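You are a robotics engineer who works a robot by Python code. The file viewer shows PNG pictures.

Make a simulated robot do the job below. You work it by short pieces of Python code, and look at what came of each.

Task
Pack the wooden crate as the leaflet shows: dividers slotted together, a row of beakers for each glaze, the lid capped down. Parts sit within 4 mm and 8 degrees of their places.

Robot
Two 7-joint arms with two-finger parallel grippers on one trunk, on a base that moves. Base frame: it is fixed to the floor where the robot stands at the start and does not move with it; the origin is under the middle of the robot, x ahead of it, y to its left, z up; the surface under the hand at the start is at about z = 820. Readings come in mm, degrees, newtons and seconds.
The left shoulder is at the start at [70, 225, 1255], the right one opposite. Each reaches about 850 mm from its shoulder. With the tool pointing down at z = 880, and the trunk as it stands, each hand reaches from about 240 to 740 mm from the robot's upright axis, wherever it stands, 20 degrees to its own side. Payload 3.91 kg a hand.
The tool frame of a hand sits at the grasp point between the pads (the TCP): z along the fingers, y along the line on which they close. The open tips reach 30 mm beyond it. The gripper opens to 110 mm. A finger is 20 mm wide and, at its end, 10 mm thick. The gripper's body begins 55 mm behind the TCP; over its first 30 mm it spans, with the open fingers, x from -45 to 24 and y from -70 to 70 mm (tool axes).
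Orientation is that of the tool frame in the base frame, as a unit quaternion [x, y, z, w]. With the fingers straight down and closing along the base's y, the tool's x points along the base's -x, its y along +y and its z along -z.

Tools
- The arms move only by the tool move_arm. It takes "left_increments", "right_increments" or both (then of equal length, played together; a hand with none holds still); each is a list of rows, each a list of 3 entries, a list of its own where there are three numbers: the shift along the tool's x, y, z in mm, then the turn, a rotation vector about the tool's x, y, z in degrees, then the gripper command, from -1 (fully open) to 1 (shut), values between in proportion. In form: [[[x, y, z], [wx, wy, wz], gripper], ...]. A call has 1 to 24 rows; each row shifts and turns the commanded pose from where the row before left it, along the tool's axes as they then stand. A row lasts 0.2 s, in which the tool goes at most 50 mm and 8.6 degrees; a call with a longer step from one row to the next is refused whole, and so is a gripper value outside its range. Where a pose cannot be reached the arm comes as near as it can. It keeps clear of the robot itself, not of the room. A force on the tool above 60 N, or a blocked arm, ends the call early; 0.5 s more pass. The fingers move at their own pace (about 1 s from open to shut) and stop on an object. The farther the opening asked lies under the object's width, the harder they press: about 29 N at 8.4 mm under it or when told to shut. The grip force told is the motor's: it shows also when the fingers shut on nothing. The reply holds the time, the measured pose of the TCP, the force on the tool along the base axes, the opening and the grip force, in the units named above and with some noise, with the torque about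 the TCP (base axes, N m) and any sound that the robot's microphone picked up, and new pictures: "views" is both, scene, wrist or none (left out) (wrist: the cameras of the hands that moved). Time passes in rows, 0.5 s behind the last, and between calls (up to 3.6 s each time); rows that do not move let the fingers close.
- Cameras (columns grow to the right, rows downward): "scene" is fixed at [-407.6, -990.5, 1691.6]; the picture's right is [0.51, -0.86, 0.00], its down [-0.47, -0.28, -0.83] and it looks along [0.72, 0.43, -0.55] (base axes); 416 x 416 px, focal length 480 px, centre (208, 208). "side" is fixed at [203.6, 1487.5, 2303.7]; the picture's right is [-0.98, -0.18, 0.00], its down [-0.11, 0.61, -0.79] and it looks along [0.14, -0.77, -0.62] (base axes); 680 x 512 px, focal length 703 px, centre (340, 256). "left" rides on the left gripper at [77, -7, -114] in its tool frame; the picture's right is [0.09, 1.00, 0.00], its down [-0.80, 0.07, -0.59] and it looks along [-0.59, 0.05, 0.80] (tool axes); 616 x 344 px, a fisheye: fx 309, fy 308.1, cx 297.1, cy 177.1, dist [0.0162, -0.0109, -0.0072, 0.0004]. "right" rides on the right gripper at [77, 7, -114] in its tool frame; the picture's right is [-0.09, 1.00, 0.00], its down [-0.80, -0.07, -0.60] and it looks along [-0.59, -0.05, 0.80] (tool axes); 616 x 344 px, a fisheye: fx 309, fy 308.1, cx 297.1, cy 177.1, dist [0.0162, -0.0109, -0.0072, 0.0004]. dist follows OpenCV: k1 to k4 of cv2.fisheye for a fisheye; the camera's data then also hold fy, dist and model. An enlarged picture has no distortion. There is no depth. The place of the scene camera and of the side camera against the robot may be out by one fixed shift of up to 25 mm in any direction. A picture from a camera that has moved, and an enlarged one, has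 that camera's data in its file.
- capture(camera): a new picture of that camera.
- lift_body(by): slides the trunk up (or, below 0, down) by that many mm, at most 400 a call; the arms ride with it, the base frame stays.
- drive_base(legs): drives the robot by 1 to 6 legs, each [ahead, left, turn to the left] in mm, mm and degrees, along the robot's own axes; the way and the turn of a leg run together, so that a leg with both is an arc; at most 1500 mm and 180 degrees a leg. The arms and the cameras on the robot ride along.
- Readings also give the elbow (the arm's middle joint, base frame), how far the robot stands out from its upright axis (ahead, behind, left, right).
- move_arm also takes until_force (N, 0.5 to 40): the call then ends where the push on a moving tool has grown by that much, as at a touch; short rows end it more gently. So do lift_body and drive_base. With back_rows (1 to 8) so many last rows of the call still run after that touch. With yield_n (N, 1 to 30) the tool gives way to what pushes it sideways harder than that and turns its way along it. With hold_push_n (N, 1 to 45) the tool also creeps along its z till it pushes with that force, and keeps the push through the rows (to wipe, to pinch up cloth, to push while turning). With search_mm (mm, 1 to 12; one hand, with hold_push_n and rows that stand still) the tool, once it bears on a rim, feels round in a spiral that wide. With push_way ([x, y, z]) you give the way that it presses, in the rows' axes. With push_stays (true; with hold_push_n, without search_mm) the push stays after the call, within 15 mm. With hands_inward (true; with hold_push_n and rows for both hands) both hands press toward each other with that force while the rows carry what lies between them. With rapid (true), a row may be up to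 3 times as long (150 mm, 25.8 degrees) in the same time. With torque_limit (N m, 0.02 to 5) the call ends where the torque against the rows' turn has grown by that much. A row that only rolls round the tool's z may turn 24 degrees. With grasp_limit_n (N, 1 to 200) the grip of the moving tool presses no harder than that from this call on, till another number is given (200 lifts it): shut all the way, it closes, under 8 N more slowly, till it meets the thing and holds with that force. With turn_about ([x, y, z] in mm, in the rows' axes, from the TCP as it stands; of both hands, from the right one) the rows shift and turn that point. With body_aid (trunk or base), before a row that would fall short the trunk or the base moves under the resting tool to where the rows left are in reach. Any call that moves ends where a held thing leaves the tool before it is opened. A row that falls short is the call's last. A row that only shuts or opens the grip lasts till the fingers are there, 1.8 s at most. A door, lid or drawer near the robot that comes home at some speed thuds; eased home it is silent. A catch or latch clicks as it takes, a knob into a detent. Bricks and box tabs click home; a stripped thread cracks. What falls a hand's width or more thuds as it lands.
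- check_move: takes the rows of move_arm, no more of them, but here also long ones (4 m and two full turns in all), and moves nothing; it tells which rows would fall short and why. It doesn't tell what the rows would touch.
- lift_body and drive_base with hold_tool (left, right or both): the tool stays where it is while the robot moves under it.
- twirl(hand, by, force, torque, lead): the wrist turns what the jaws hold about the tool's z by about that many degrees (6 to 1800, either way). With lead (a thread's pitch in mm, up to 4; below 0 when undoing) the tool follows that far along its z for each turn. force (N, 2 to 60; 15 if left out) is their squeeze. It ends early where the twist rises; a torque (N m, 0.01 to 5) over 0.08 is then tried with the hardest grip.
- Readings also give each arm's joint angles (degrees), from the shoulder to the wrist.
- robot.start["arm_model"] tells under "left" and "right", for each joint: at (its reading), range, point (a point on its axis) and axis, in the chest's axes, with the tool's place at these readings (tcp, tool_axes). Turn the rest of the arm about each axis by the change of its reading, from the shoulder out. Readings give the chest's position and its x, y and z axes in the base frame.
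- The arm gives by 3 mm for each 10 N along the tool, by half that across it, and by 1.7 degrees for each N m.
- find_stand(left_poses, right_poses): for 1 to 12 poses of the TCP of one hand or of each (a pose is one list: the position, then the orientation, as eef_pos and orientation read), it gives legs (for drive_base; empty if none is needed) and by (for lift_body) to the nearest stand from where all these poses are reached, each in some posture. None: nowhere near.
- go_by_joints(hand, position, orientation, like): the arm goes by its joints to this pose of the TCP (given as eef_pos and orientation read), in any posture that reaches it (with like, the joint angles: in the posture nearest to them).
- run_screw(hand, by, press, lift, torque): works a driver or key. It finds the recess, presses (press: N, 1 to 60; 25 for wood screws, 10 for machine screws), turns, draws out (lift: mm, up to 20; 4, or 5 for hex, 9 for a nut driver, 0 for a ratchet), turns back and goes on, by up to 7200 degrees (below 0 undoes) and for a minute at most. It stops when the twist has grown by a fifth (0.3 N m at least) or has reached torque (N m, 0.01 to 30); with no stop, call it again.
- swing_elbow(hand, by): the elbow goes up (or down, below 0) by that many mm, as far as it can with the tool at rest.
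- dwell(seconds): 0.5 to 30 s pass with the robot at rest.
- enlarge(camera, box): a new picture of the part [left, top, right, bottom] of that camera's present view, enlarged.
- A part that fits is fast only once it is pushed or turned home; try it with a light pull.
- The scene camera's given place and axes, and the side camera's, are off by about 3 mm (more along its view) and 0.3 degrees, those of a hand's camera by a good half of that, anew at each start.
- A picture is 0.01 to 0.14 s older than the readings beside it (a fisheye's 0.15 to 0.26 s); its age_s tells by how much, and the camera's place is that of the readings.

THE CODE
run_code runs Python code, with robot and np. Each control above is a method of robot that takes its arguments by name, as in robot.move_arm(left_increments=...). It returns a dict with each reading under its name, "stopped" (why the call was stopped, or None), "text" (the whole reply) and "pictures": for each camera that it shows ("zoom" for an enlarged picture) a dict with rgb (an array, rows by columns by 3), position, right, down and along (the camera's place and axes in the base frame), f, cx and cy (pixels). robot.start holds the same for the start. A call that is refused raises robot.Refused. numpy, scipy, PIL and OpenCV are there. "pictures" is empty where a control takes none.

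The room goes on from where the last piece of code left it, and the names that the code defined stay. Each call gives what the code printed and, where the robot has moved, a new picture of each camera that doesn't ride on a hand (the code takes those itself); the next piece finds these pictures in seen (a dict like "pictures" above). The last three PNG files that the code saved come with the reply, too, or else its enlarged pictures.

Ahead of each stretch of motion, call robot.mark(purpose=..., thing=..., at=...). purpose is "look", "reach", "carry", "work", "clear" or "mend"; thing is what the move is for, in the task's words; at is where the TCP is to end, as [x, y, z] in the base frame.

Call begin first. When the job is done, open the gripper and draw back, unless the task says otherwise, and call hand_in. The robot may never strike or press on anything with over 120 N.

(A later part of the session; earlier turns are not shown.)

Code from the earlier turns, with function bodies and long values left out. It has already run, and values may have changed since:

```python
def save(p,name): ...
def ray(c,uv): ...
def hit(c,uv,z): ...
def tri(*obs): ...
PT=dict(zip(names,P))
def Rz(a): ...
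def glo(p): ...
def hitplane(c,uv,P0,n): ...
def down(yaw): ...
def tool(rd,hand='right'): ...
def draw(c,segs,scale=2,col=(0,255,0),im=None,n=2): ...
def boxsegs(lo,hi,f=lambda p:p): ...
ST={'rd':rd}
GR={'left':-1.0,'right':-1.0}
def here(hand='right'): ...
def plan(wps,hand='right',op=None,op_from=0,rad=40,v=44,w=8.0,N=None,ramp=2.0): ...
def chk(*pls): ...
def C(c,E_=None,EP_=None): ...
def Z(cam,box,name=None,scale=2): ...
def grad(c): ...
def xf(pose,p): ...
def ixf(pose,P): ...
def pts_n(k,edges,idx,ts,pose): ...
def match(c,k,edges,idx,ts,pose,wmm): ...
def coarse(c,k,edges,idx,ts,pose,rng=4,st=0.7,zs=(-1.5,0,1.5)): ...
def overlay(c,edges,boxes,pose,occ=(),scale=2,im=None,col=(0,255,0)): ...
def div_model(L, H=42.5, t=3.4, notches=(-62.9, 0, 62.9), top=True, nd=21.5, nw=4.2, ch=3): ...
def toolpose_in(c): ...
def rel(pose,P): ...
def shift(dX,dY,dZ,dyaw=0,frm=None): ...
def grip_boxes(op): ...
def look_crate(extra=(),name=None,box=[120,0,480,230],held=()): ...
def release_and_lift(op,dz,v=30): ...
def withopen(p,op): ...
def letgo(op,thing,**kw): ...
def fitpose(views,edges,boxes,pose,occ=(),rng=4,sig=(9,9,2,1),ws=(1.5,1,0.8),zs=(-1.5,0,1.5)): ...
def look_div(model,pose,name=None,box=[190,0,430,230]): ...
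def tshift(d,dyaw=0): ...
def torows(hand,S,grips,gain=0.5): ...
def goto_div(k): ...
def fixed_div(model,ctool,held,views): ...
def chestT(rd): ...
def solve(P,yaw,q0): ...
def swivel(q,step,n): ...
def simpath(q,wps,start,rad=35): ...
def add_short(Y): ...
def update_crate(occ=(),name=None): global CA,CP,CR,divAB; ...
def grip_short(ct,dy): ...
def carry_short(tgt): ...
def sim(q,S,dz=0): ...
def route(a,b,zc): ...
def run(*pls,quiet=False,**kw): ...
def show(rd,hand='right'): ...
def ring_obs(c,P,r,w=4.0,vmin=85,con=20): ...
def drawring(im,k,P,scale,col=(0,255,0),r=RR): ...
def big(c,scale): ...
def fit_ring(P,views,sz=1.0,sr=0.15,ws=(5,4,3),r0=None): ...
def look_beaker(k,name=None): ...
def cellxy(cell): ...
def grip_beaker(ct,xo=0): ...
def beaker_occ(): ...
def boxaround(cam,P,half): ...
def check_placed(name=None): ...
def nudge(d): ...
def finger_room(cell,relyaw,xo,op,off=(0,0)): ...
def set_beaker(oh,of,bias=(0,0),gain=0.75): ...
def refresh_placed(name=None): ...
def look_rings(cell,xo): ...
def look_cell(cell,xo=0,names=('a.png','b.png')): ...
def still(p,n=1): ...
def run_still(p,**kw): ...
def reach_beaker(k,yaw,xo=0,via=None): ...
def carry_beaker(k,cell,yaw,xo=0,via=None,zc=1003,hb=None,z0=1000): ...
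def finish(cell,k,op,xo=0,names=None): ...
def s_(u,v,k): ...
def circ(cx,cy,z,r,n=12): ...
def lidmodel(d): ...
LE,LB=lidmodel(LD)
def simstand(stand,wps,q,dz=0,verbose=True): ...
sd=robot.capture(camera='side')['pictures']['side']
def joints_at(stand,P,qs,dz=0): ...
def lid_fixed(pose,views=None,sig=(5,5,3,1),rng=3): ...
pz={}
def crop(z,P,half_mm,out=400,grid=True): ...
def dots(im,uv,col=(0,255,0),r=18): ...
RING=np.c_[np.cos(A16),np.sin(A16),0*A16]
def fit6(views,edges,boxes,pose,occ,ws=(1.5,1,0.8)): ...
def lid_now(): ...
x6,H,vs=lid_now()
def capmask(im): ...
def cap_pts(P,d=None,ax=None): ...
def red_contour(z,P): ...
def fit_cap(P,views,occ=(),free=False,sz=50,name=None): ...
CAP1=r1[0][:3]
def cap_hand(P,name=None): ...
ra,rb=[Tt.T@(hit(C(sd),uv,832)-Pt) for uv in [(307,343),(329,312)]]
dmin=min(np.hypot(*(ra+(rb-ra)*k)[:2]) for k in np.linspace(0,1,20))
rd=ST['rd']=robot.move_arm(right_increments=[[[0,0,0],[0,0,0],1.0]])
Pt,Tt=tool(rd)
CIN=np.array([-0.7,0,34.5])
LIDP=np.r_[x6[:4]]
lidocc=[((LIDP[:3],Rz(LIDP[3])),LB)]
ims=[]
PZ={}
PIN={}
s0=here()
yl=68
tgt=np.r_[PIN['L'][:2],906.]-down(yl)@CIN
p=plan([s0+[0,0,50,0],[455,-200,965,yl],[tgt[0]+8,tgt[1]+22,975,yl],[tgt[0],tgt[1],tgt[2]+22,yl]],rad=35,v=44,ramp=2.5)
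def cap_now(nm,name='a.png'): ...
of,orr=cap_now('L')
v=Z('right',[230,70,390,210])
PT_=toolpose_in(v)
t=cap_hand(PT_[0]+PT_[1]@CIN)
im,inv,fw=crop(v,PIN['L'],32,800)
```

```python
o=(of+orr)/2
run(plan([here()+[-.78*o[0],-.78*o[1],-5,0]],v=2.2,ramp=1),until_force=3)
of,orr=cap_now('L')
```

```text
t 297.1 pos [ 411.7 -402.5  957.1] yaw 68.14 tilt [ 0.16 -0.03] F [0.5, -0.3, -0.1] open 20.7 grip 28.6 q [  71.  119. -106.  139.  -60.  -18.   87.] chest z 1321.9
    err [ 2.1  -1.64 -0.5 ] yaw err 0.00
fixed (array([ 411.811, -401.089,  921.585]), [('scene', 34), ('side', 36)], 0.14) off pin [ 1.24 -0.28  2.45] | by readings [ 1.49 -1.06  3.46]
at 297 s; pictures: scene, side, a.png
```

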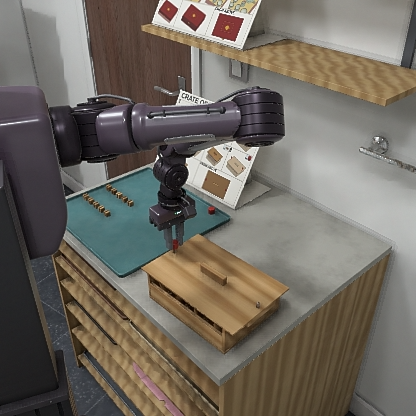

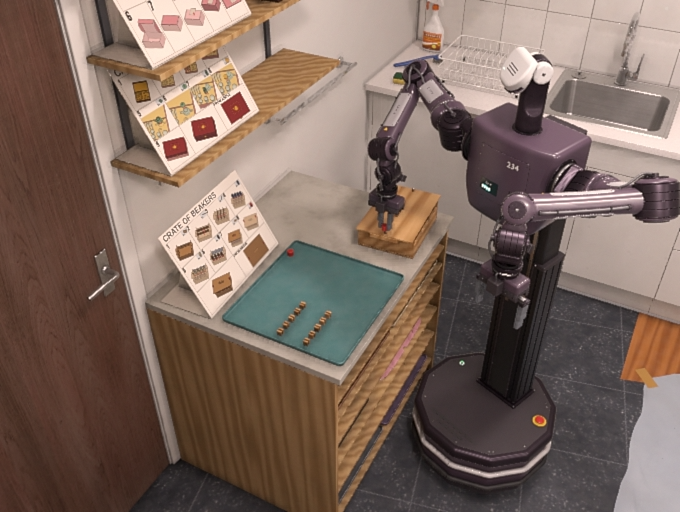

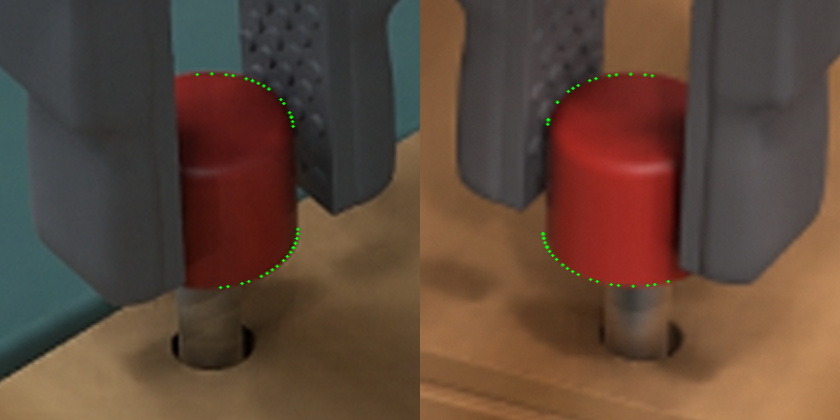

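```python
o=.65*of+.35*orr; s0=here()
robot.mark(purpose='work',thing='cap',at=[float(v) for v in tgt])
p=plan([s0+[-.5*o[0],-.5*o[1],-2,0],s0+[-.5*o[0],-.5*o[1],-22,0]],v=2.2,rad=1,ramp=1)
rd=run(p,until_force=16); print(rd['text'][-700:])
of,orr=cap_now('L')
```

```text
t 300.0 pos [ 409.7 -402.8  941.9] yaw 68.14 tilt [-0.06  0.09] F [-2.1, -1.9, 2.4] open 20.4 grip 29.3 q [  70.  116. -109.  137.  -57.  -19.   86.] chest z 1324.3
   > heard: snap
   > stopped in row 12 (right hand): the force on the tool changed by as much as was asked; the commanded pose now lies on the row's line, as far along as the tool got
    err [-1.34 -0.57  6.8 ] yaw err -0.00
[-2.1, -1.9, 2.4]
right_ft_torque: [-0.03, -0.03, 0.04]
right_opening: 20.4
right_grip_force: 29.3
right_joint angles: [70.3, 116.5, -109.1, 136.9, -56.8, -19.2, 85.6]
right_elbow: [353.5, -644.2, 1358.1]
right joints allow a turn about the tool's z of: [90.0, -260.0]
trunk travel left (down, up): [-818.0, 122.0]
robot x, y, heading: [-8.0, -295.9, 50.5]
stands out: [475.0, 265.0, 523.0, 571.0]
chest position: [-5.4, -292.4, 1324.3]
chest axes: [[0.6328, 0.7743, -0.0014], [-0.7743, 0.6328, 0.0002], [0.0011, 0.001, 1.0]]
heard: snap
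stopped in row 12 (right hand): the force on the tool changed by as much as was asked; the commanded pose now lies on the row's line, as far along as the tool got
fixed (array([ 411.058, -401.098,  906.273]), [('scene', 24), ('side', 31)], 0.12) off pin [  0.49  -0.28 -12.86] | by readings [ -0.65  -1.28 -11.74]
at 300 s; pictures: scene, side, a.png
```

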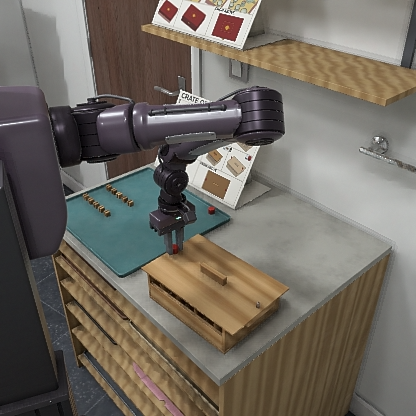

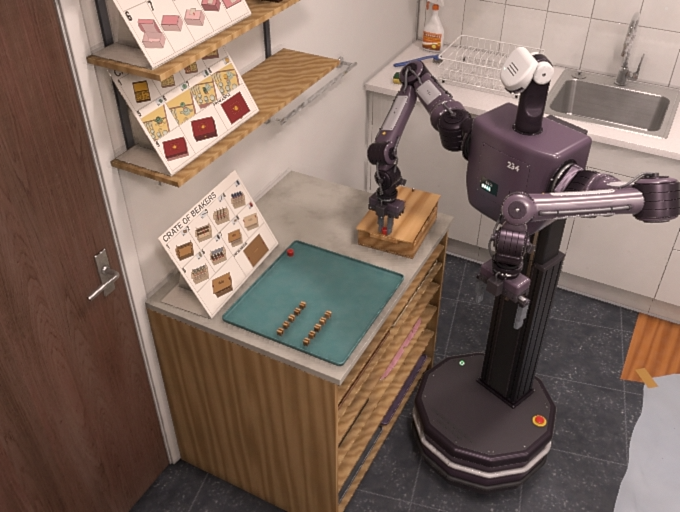

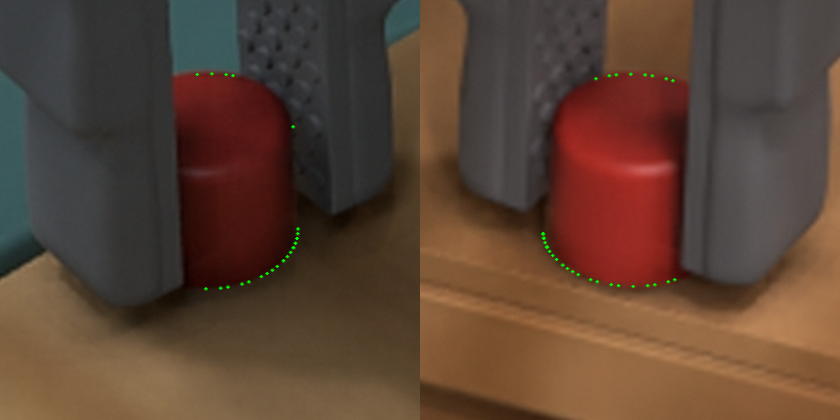

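```python
s0=here()
rd=run(plan([s0+[0,0,4,0]],v=0.5,ramp=1),until_force=4)
of,orr=cap_now('L')
```

```text
t 301.3 pos [ 409.7 -402.9  941.8] yaw 68.14 tilt [-0.38  0.16] F [-1.5, 0.2, -1.8] open 20.5 grip 28.9 q [  70.  117. -109.  137.  -57.  -19.   85.] chest z 1323.5
   > stopped in row 4 (right hand): the force on the tool changed by as much as was asked; the commanded pose now lies on the row's line, as far along as the tool got
    err [ 0.  -0.1 -4.1] yaw err 0.00
fixed (array([ 411.042, -401.123,  906.288]), [('scene', 24), ('side', 31)], 0.15) off pin [  0.47  -0.31 -12.85] | by readings [ -0.84  -1.34 -11.84]
at 301 s; pictures: scene, side, a.png
```

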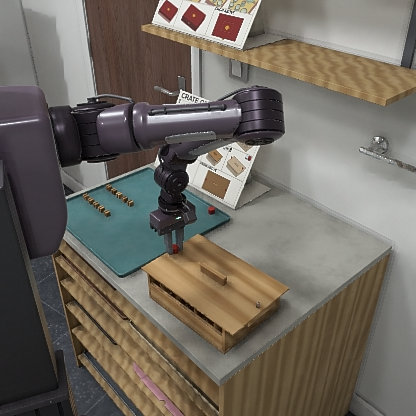

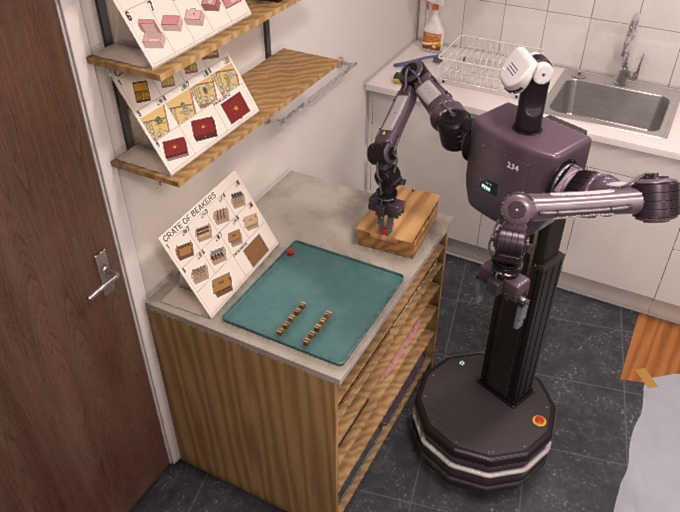

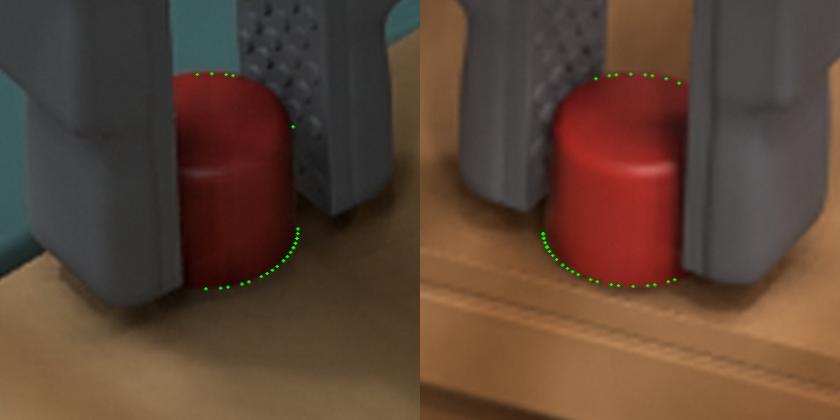

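```python
letgo(38,'cap')
a=Z('scene',[185,150,265,230],'a.png',2); b=Z('side',[240,190,320,270],'b.png',1.4)
g=PT['cap2']-[0,0,17.6]; r2=fit_cap(g,[Z('scene',boxaround('scene',g,22)),Z('side',boxaround('side',g,16))]); print(r2); CAP2=r2[0]
yc=66; P2=CAP2+[0,0,34.5]; T2=down(yc); segs=[]
for lo,hi in [((-10,18,0),(10,28,30)),((-10,-28,0),(10,-18,30)),((-30,-74,-100),(25,74,-53))]:
    segs+=boxsegs(np.array(lo,float),np.array(hi,float),lambda p:P2+T2@np.array(p))
save(draw(C(a),segs,2),'a.png'); save(draw(C(b),segs,1.4),'b.png')
```

```text
t 302.7 pos [ 411.3 -403.   941.6] yaw 68.14 tilt [-0.32  0.06] F [0.8, 0.4, -0.3] open 37.4 grip 0.0 q [  70.  117. -109.  137.  -57.  -19.   85.] chest z 1323.5
(array([ 722.626, -331.912,  824.134]), [('scene', 72), ('side', 72)], 0.08)
at 303 s; pictures: scene, side, a.png, b.png
```

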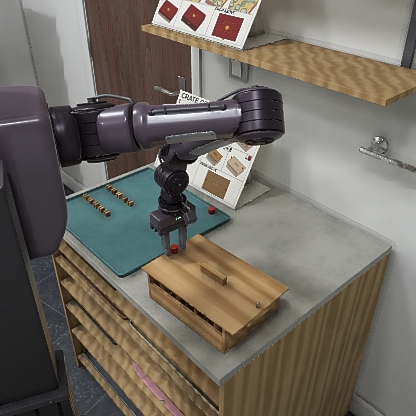

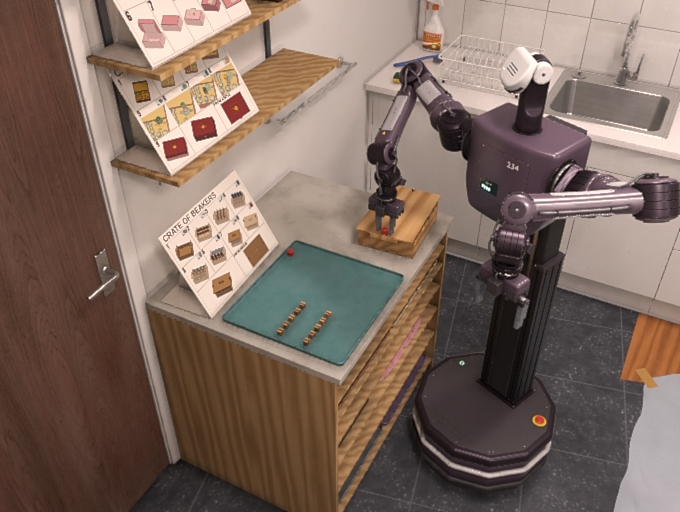

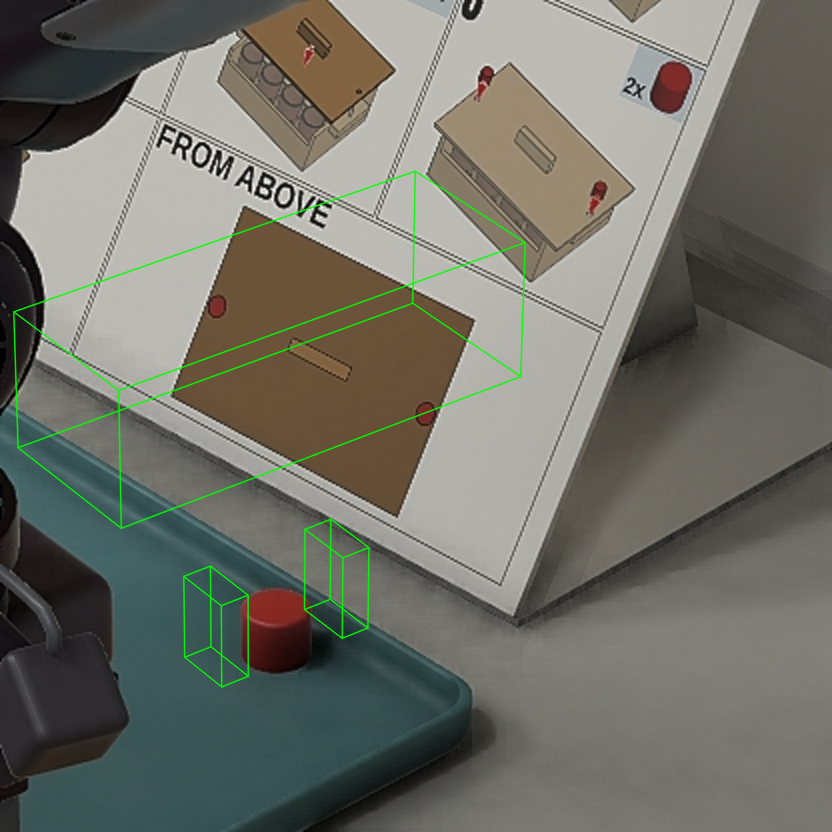

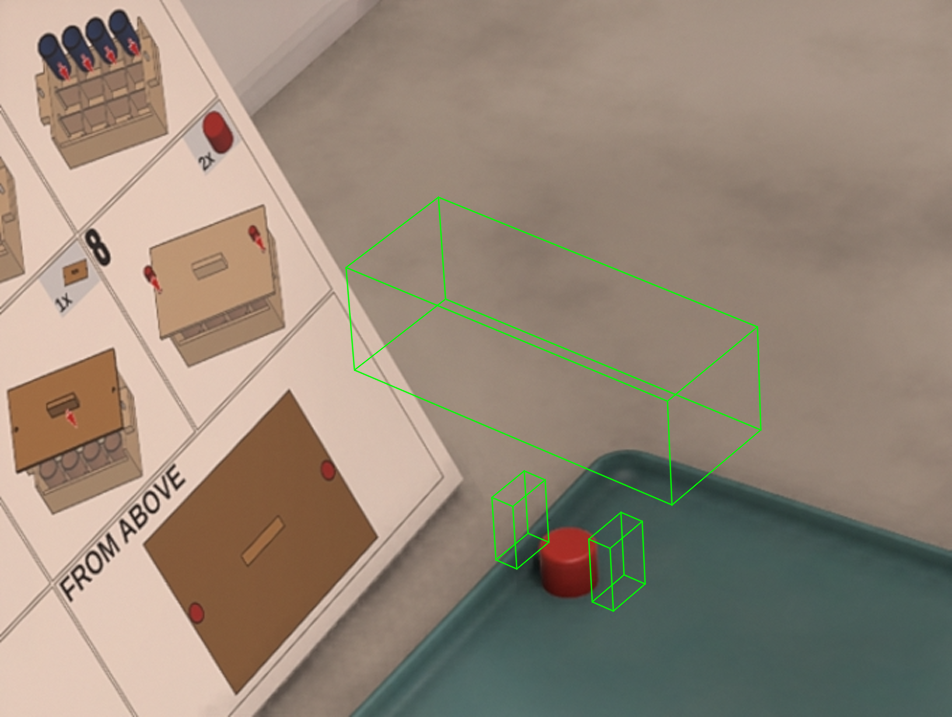

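```python
Ka,Kb=C(a),C(b)
def line3(K1,l1,k1,K2,l2,k2):
    n=np.cross(ray(K2,s_(*l2[0],k2)),ray(K2,s_(*l2[1],k2)))
    return [hitplane(K1,s_(*u,k1),K2['position'],n) for u in l1]
Lr=line3(Ka,[(10,402),(455,673)],2,Kb,[(355,712),(597,458)],1.4); print(np.round(Lr,1))
d=(Lr[0]-Lr[1])[:2]; d/=np.linalg.norm(d); print('rim dir',np.degrees(np.arctan2(d[1],d[0])),'outer top edge from cap centre',abs(np.cross(np.r_[d,0],np.r_[CAP2[:2]-Lr[1][:2],0])[2]))
yc=-8; s0=here()
p=plan([s0+[0,0,32,0],[CAP2[0]-30,CAP2[1]-6,935,yc+4],[CAP2[0],CAP2[1],883,yc]],rad=35,v=44,ramp=2.5); r=chk(p)
print(p['S'].round(0)); print(sim(np.array(ST['rd']['right_joint angles']),p['S'])[::6].round(0))
P2=CAP2+[0,0,34.5]; T2=down(yc); segs=[]
for lo,hi in [((-10,19,0),(10,29,30)),((-10,-29,0),(10,-19,30)),((-45,-74,-100),(25,74,-53))]:
    segs+=boxsegs(np.array(lo,float),np.array(hi,float),lambda p:P2+T2@np.array(p))
save(draw(C(a),segs,2),'a.png'); save(draw(C(b),segs,1.4),'b.png')
```

```text
[[ 787.2 -191.8  839.4]
 [ 726.7 -393.   835.8]]
rim dir 73.26525390062935 outer top edge from cap centre 21.495950589929464
13 rows; every row is in reach
[[ 412. -403.  950.   68.]
 [ 426. -400.  968.   64.]
 [ 457. -392.  967.   56.]
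 [ 488. -385.  963.   49.]
 [ 519. -378.  959.   41.]
 [ 549. -371.  955.   33.]
 [ 580. -364.  950.   25.]
 [ 611. -357.  946.   17.]
 [ 642. -350.  942.    9.]
 [ 673. -343.  936.    1.]
 [ 705. -335.  913.   -6.]
 [ 718. -333.  890.   -7.]
 [ 723. -332.  883.   -8.]]
[[  71.  117. -107.  137.  -59.  -18.   87.    0.]
 [  74.  114. -101.  132.  -66.  -12.   98.    0.]
 [  76.  106. -100.  120.  -67.   -8.  110.    0.]
 [  77.   98. -100.  107.  -68.   -5.  121.    0.]
 [  78.   89. -100.   92.  -68.   -1.  131.    0.]
 [  76.   78. -100.   73.  -66.    4.  138.    0.]
 [  72.   69. -102.   57.  -62.   10.  140.    0.]]
at 303 s; pictures: scene, side, a.png, b.png
```

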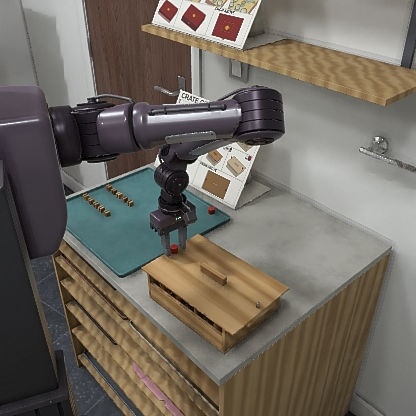

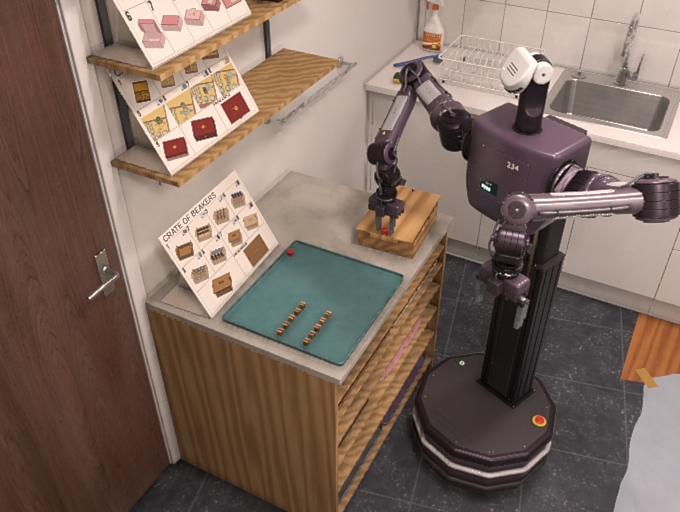

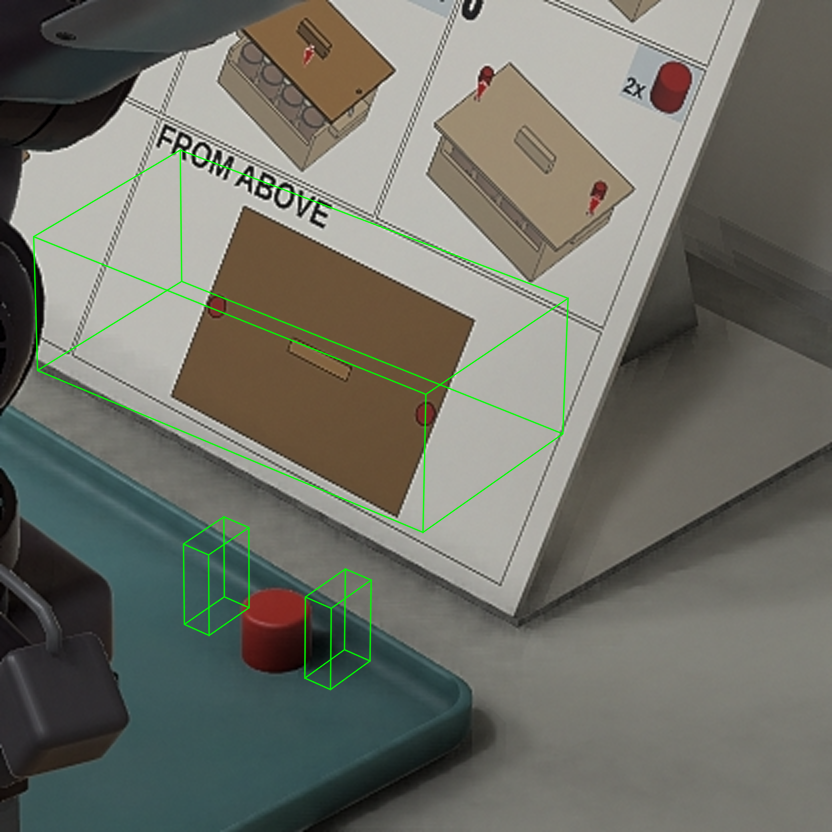

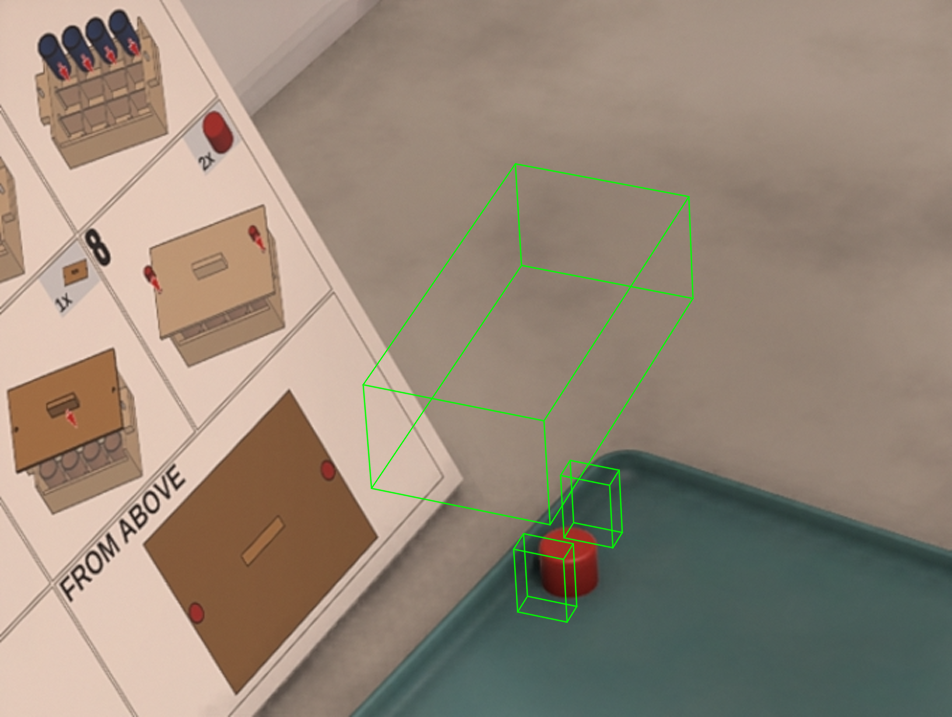

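```python
yc=-16; robot.mark(purpose='reach',thing='cap',at=[float(CAP2[0]),float(CAP2[1]),858.5])
p=plan([s0+[0,0,38,0],[CAP2[0]-30,CAP2[1]-6,935,yc+4],[CAP2[0],CAP2[1],882,yc]],rad=24,v=44,ramp=3); r=chk(p); print(p['S'][:4].round(0))
run(p)
t=cap_hand(CAP2); Pt,Tt=tool(ST['rd']); tf=Tt.T@(CAP2-Pt); print('by fixed',tf.round(2))
v=Z('right',[200,40,420,230],'a.png',1.3)
```

```text
15 rows; every row is in reach
[[ 411. -403.  949.   68.]
 [ 415. -402.  970.   67.]
 [ 437. -397.  975.   61.]
 [ 465. -391.  971.   53.]]
t 306.7 pos [ 723.9 -333.2  881.3] yaw -15.98 tilt [ 0.11 -0.02] F [-0.7, 0.3, -0.9] open 37.4 grip 0.1 q [  70.   69. -100.   57.  -62.    9.  148.] chest z 1323.0
    err [ 1.27 -1.29 -0.7 ] yaw err 0.02
hand cam (array([ 723.247, -332.155,  824.393]), [('right', 72)], 0.13) in tool [ 1.7   1.85 57.18]
by fixed [ 1.69  0.87 57.16]
at 307 s; pictures: scene, side, a.png
```

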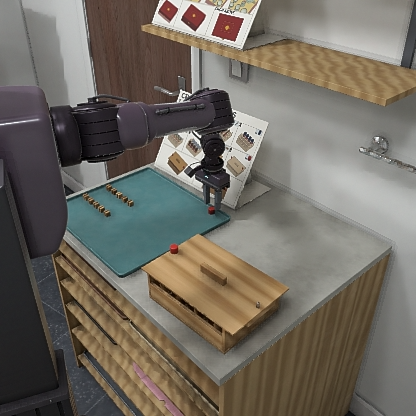

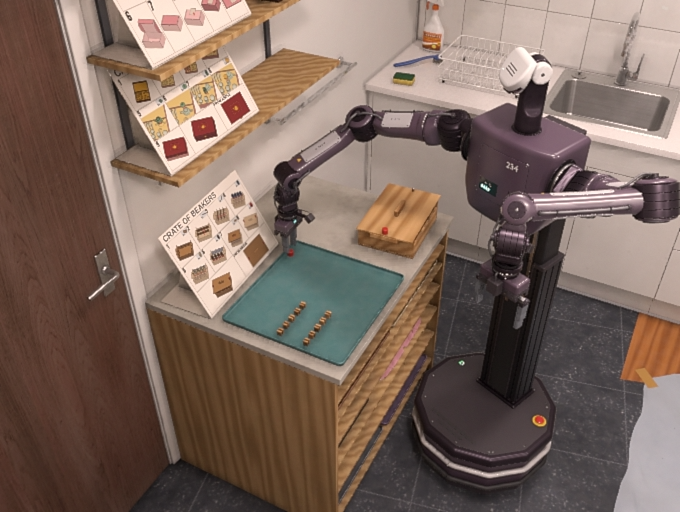

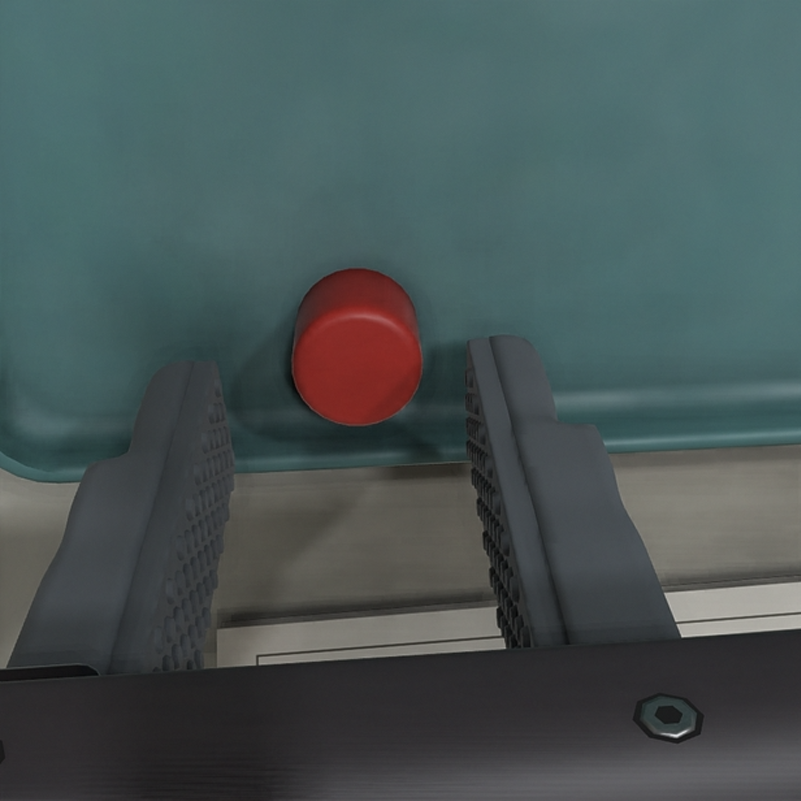

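```python
rd=run(plan([tshift([1.5,1.1,10]),tshift([1.5,1.1,21.5])],v=9,rad=6,ramp=1),until_force=4)
t=cap_hand(CAP2); assert abs(t[0])<2.8 and abs(t[1])<3 and 32.5<t[2]<37.5 and not rd['stopped']
rd=ST['rd']=robot.move_arm(right_increments=[[[0,0,0],[0,0,0],1.0]]); GR['right']=1.0; show(rd)
Pt,Tt=tool(rd); t=cap_hand(Pt+Tt@[t[0],0,t[2]],'b.png')
ims=[]
for cam in('scene','side'):
    z=Z(cam,pz['R',cam][0]); g=PIN['R']; im,inv,fw=crop(z,g-[0,0,3],10,375); PZ['R',cam]=(z,inv); print(fw(g).round(1))
    ims.append(dots(im,np.r_[fw(g),fw(g+2.4*RING),fw(g+4*RING-[0,0,8])],r=12))
save(np.hstack(ims),'a.png')
```

```text
t 308.0 pos [ 722.  -332.2  859.5] yaw -15.98 tilt [0. 0.] F [0.3, 0.5, 1.8] open 37.4 grip 0.1 q [  67.   67. -100.   55.  -59.   10.  148.] chest z 1323.0
    err [-0.76 -0.47 -0.3 ] yaw err 0.00
hand cam (array([ 721.287, -331.876,  823.822]), [('right', 72)], 0.1) in tool [ 0.65  0.43 36.18]
t 308.7 pos [ 721.3 -331.2  859.5] yaw -15.98 tilt [0. 0.] F [0.3, 0.5, -0.7] open 21.0 grip 28.6 q [  67.   67. -100.   55.  -59.   10.  148.] chest z 1323.0
hand cam (array([ 723.154, -332.556,  823.563]), [('right', 50)], 0.14) in tool [-2.04 -0.03 36.29]
[[190.6 146.7]]
[[191.1 140. ]]
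at 309 s; pictures: scene, side, b.png, a.png
```

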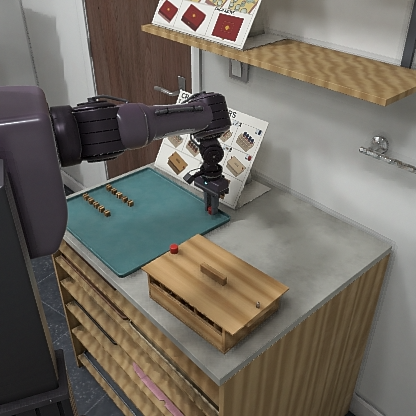

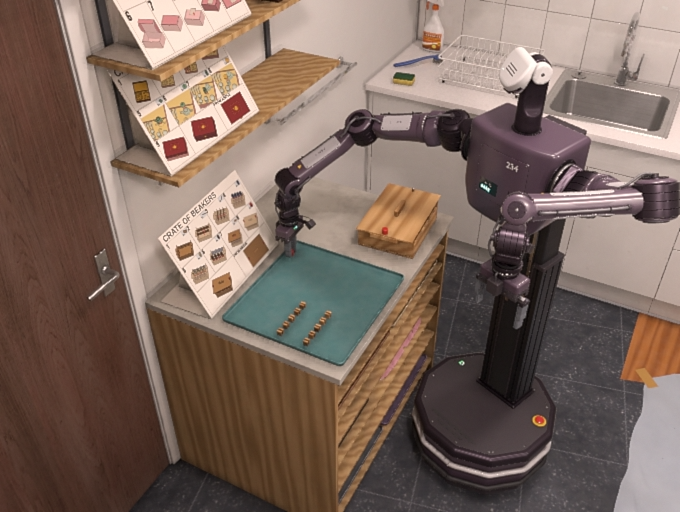

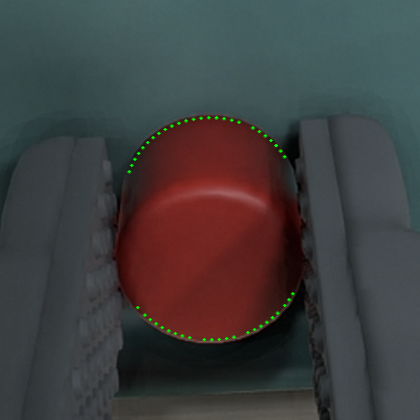

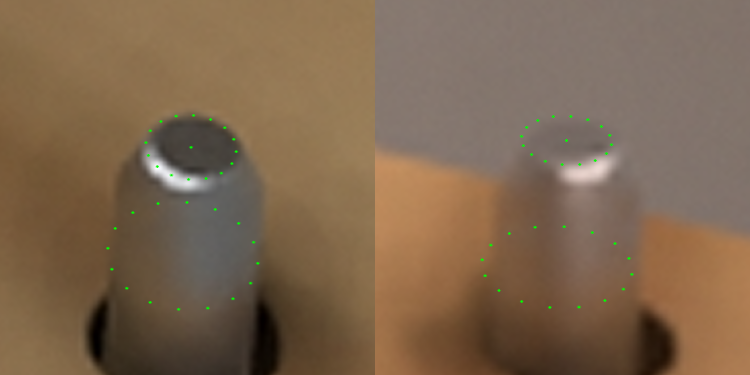

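```python
CIN=np.array([-1.5,0,35.8]); s0=here(); yl=56; tgt=np.r_[PIN['R'][:2],906.]-down(yl)@CIN
robot.mark(purpose='carry',thing='cap',at=[float(v) for v in tgt])
p=plan([s0+[0,0,48,0],[600,-442,978,8],[tgt[0]+18,tgt[1]+16,977,yl],[tgt[0],tgt[1],tgt[2]+21,yl]],rad=32,v=42,ramp=2.5); r=chk(p)
print(sim(np.array(ST['rd']['right_joint angles']),p['S'])[::8].round(0))
assert 'every row is in reach' in r['text']
run(p)
of,orr=cap_now('R')
v=Z('right',[230,70,390,210]); PT_=toolpose_in(v); t=cap_hand(PT_[0]+PT_[1]@CIN)
im,inv,fw=crop(v,PIN['R'],32,700); save(dots(im,np.r_[fw(PIN['R']+2.4*RING),fw(np.r_[PIN['R'][:2],906]+4.95*RING)]),'b.png')
```

```text
17 rows; every row is in reach
[[  68.   66. -100.   53.  -60.   10.  148.    0.]
 [  75.   82.  -99.   74.  -66.    4.  143.    0.]
 [  77.  102.  -97.   96.  -70.    0.  131.    0.]
 [  74.  120.  -99.  111.  -66.   -1.  113.    0.]
 [  70.  137. -104.  120.  -59.   -1.   88.    0.]
 [  49.  146. -113.  124.  -33.    6.   65.    0.]
 [  42.  146. -126.  121.  -18.    9.   51.    0.]]
t 313.3 pos [ 339.7 -675.4  962.6] yaw 55.69 tilt [-0.15  0.05] F [0.0, -0.3, -0.9] open 21.0 grip 29.4 q [  35.  142. -128.  121.   -8.    9.   54.] chest z 1323.6
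    err [-2.9  2.  -0.2] yaw err -0.31
fixed (array([ 340.713, -671.863,  926.178]), [('scene', 35), ('side', 42)], 0.11) off pin [-2.73  4.3   7.21] | by readings [-2.99  2.03  7.83]
hand cam (array([ 340.475, -673.914,  926.844]), [('right', 49)], 0.14) in tool [-1.56 -0.01 35.56]
at 313 s; pictures: scene, side, a.png, b.png
```

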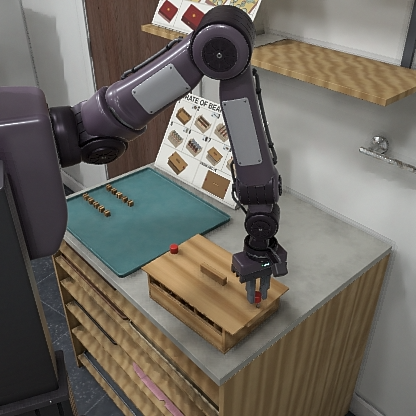

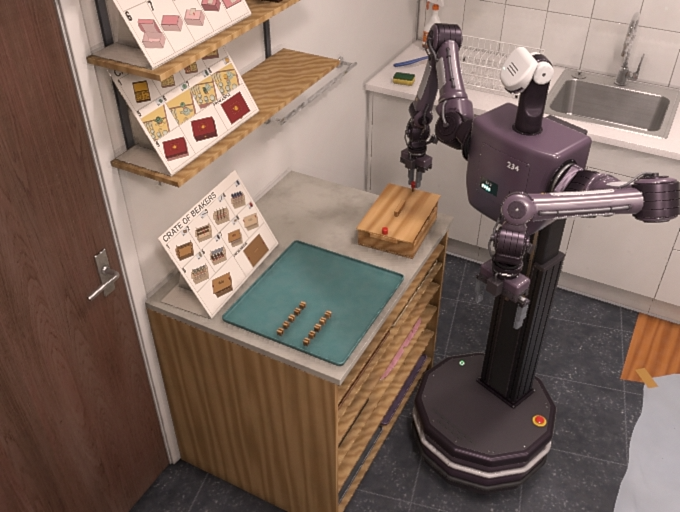

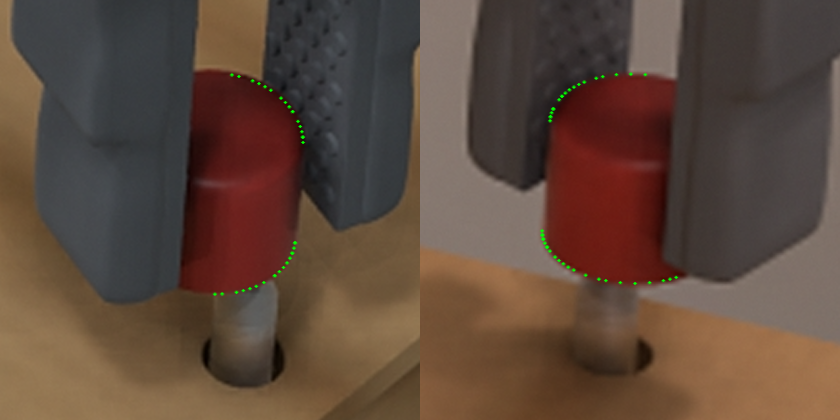

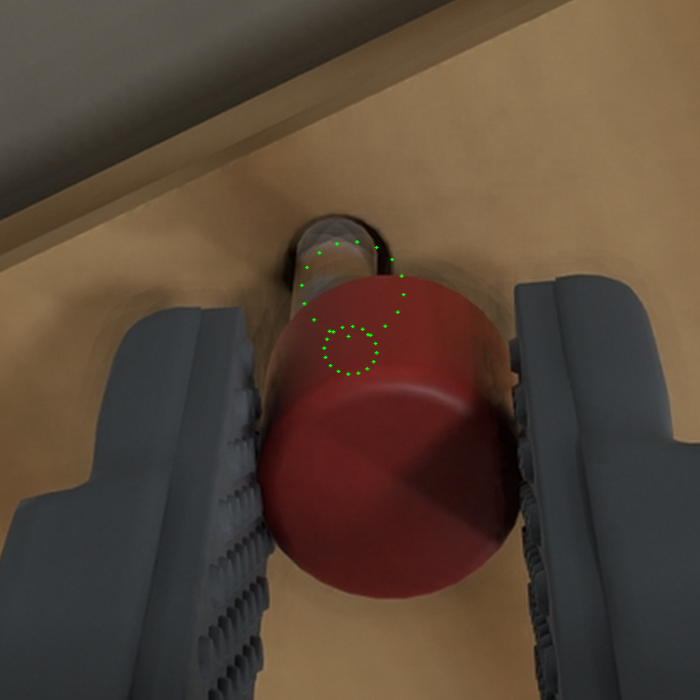

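```python
o=of
run(plan([here()+[-.77*o[0],-.77*o[1],-4,0]],v=2.2,ramp=1),until_force=3)
of,orr=cap_now('R')
```

```text
t 314.6 pos [ 343.  -678.4  958.9] yaw 55.69 tilt [-0.26 -0.01] F [0.6, 0.1, 0.7] open 21.0 grip 29.3 q [  29.  137. -129.  120.   -0.   10.   58.] chest z 1324.0
    err [1.2  0.31 0.3 ] yaw err 0.00
fixed (array([ 344.467, -676.674,  922.829]), [('scene', 26), ('side', 31)], 0.13) off pin [ 1.03 -0.51  3.86] | by readings [ 0.25 -1.    4.13]
at 315 s; pictures: scene, side, a.png
```

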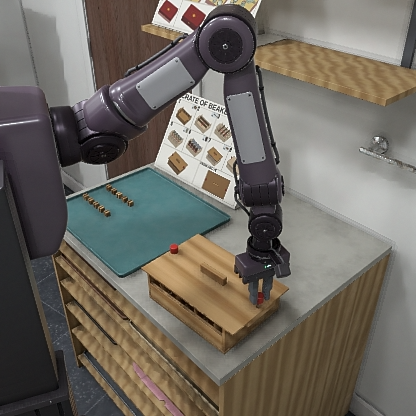

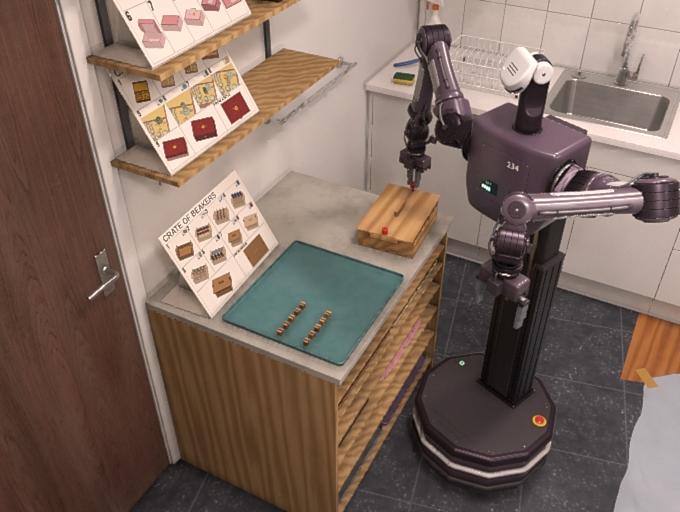

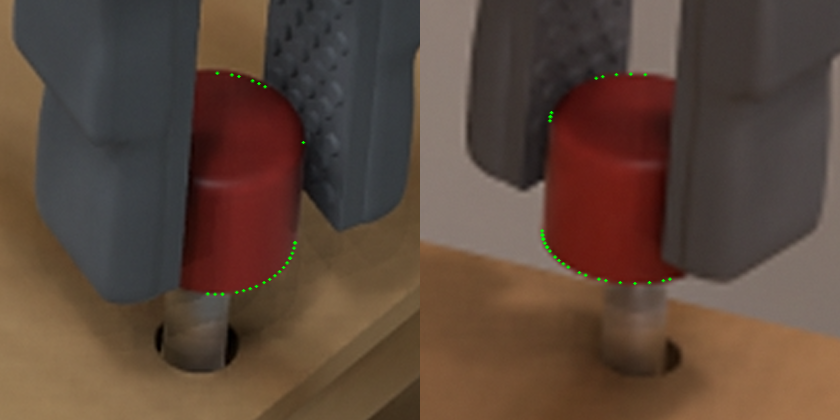

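```python
o=.8*of+.2*orr; s0=here()
robot.mark(purpose='work',thing='cap',at=[float(v) for v in tgt])
p=plan([s0+[-.5*o[0],-.5*o[1],-2.5,0],s0+[-.5*o[0],-.5*o[1],-23.5,0]],v=2.2,rad=1,ramp=1)
rd=run(p,until_force=16)
of,orr=cap_now('R')
```

```text
t 317.7 pos [ 341.2 -679.1  942.5] yaw 55.54 tilt [0.2  0.11] F [-1.3, 1.3, 3.5] open 21.0 grip 28.9 q [  28.  132. -130.  118.    4.    8.   60.] chest z 1322.9
   > heard: snap
   > stopped in row 12 (right hand): the force on the tool changed by as much as was asked; the commanded pose now lies on the row's line, as far along as the tool got
    err [-1.36 -1.01  7.1 ] yaw err -0.15
fixed (array([ 343.5  , -676.328,  906.08 ]), [('scene', 27), ('side', 34)], 0.16) off pin [  0.06  -0.17 -12.89] | by readings [ -1.26  -1.64 -12.26]
at 318 s; pictures: scene, side, a.png
```

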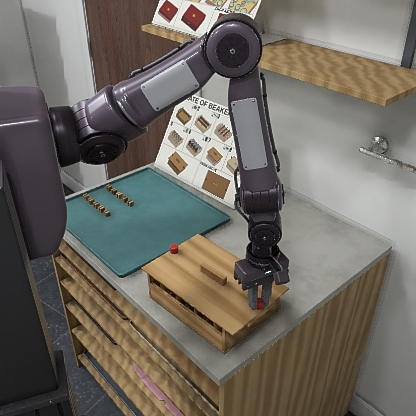

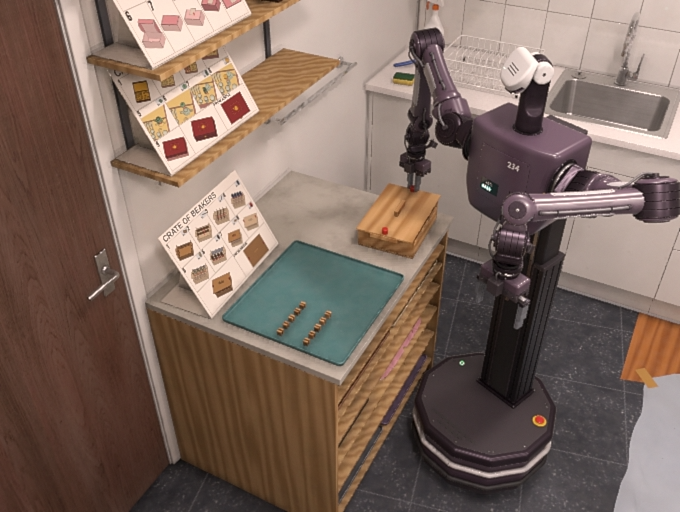

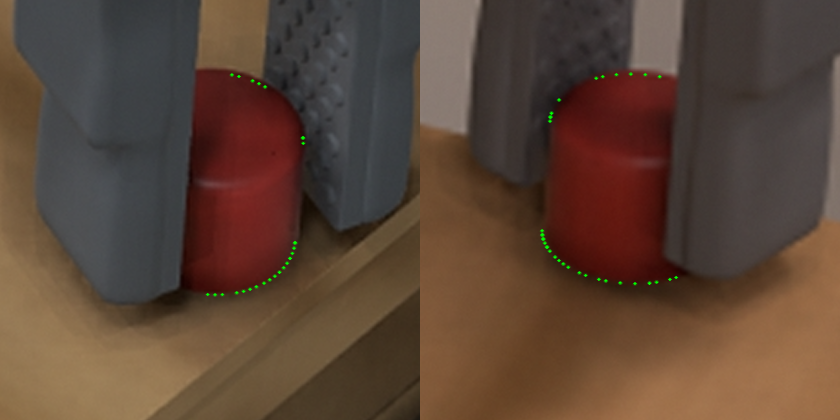

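```python
s0=here()
rd=run(plan([s0+[0,0,4,0]],v=0.5,ramp=1),until_force=5)
of,orr=cap_now('R')
```

```text
t 320.2 pos [ 341.3 -679.1  942.5] yaw 55.54 tilt [0.15 0.21] F [-2.0, 2.0, 1.8] open 21.0 grip 29.0 q [  28.  132. -131.  118.    5.    8.   60.] chest z 1322.9
   > stopped in row 10 (right hand): the force on the tool changed by as much as was asked; the commanded pose now lies on the row's line, as far along as the tool got
    err [ 0.1  0.  -4. ] yaw err -0.00
fixed (array([ 343.527, -676.352,  906.123]), [('scene', 28), ('side', 36)], 0.17) off pin [  0.09  -0.19 -12.84] | by readings [ -1.2   -1.57 -12.26]
at 320 s; pictures: scene, side, a.png
```

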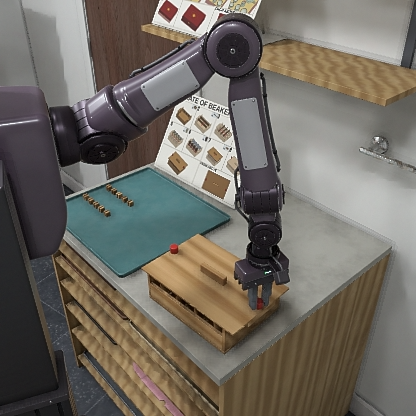

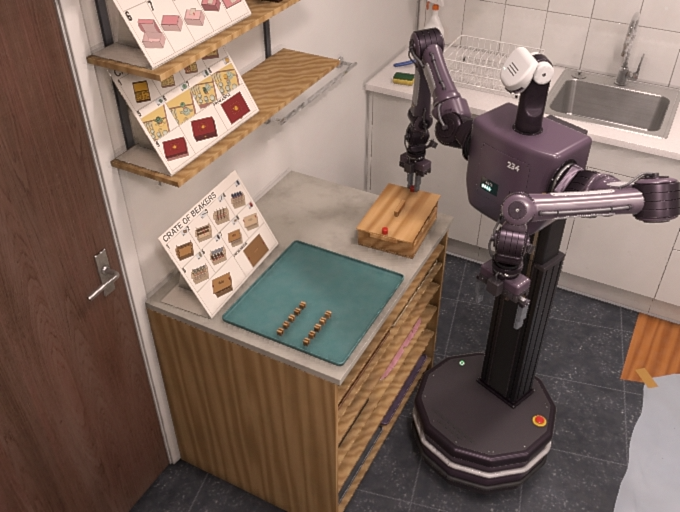

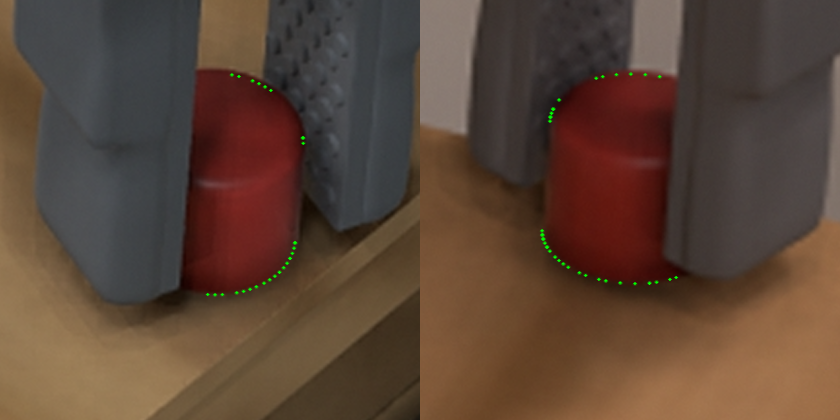

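```python
letgo(45,'cap'); s0=here(); e=[500.,-680.,1015.]
robot.mark(purpose='clear',thing='cap',at=e)
p=plan([s0+[0,0,45,0],[*e,s0[3]]],op=110,op_from=2,rad=25,v=36,ramp=2.5); r=chk(p); assert 'every row is in reach' in r['text']
run(p)
for nm in 'LR':
    g=np.r_[PIN[nm][:2],906.]; r_=fit_cap(g,[Z('scene',boxaround('scene',g,22)),Z('side',boxaround('side',g,16))]); print(nm,r_,'off pin',(r_[0]-PIN[nm]).round(2))
vs=[Z('scene',boxaround('scene',xf(LIDP,np.array([0,-80.,0])),55)),Z('scene',boxaround('scene',xf(LIDP,np.array([0,80.,0])),55)),Z('side',boxaround('side',LIDP[:3],60))]
x,e_=fit6(vs,LE[:24],LB,LIDP,[(tool(ST['rd']),grip_boxes(110))]); mid=(PIN['L']+PIN['R'])/2; d=PIN['L']-PIN['R']
print('lid',x.round(2),'off pins mid',(x[:2]-mid[:2]).round(2),'dyaw',x[3]-(np.degrees(np.arctan2(d[1],d[0]))-90))
a=Z('scene',[135,220,300,360],'a.png',2.3); b=Z('side',[345,175,450,260],'b.png',1.4)
```

```text
t 321.5 pos [ 343.1 -679.3  942.3] yaw 55.54 tilt [0.15 0.21] F [0.2, 1.4, 0.2] open 44.8 grip 0.2 q [  28.  132. -131.  118.    5.    9.   60.] chest z 1322.9
8 rows; every row is in reach
t 323.6 pos [ 499.6 -679.  1013.1] yaw 55.69 tilt [-0.25 -0.26] F [0.4, -1.0, 1.0] open 109.7 grip 0.0 q [  10.  135. -100.  106.   -4.   27.   76.] chest z 1321.7
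    err [-0.4  1.  -1.9] yaw err 0.15
L (array([ 410.413, -401.135,  906.757]), [('scene', 72), ('side', 72)], 0.13) off pin [ -0.15  -0.32 -12.38]
R (array([ 343.244, -676.369,  906.48 ]), [('scene', 72), ('side', 72)], 0.18) off pin [ -0.2   -0.21 -12.49]
lid [ 376.26 -539.19  906.04  -13.78    0.05   -0.01] off pins mid [-0.75 -0.7 ] dyaw -0.07770305816145573
at 324 s; pictures: scene, side, a.png, b.png
```

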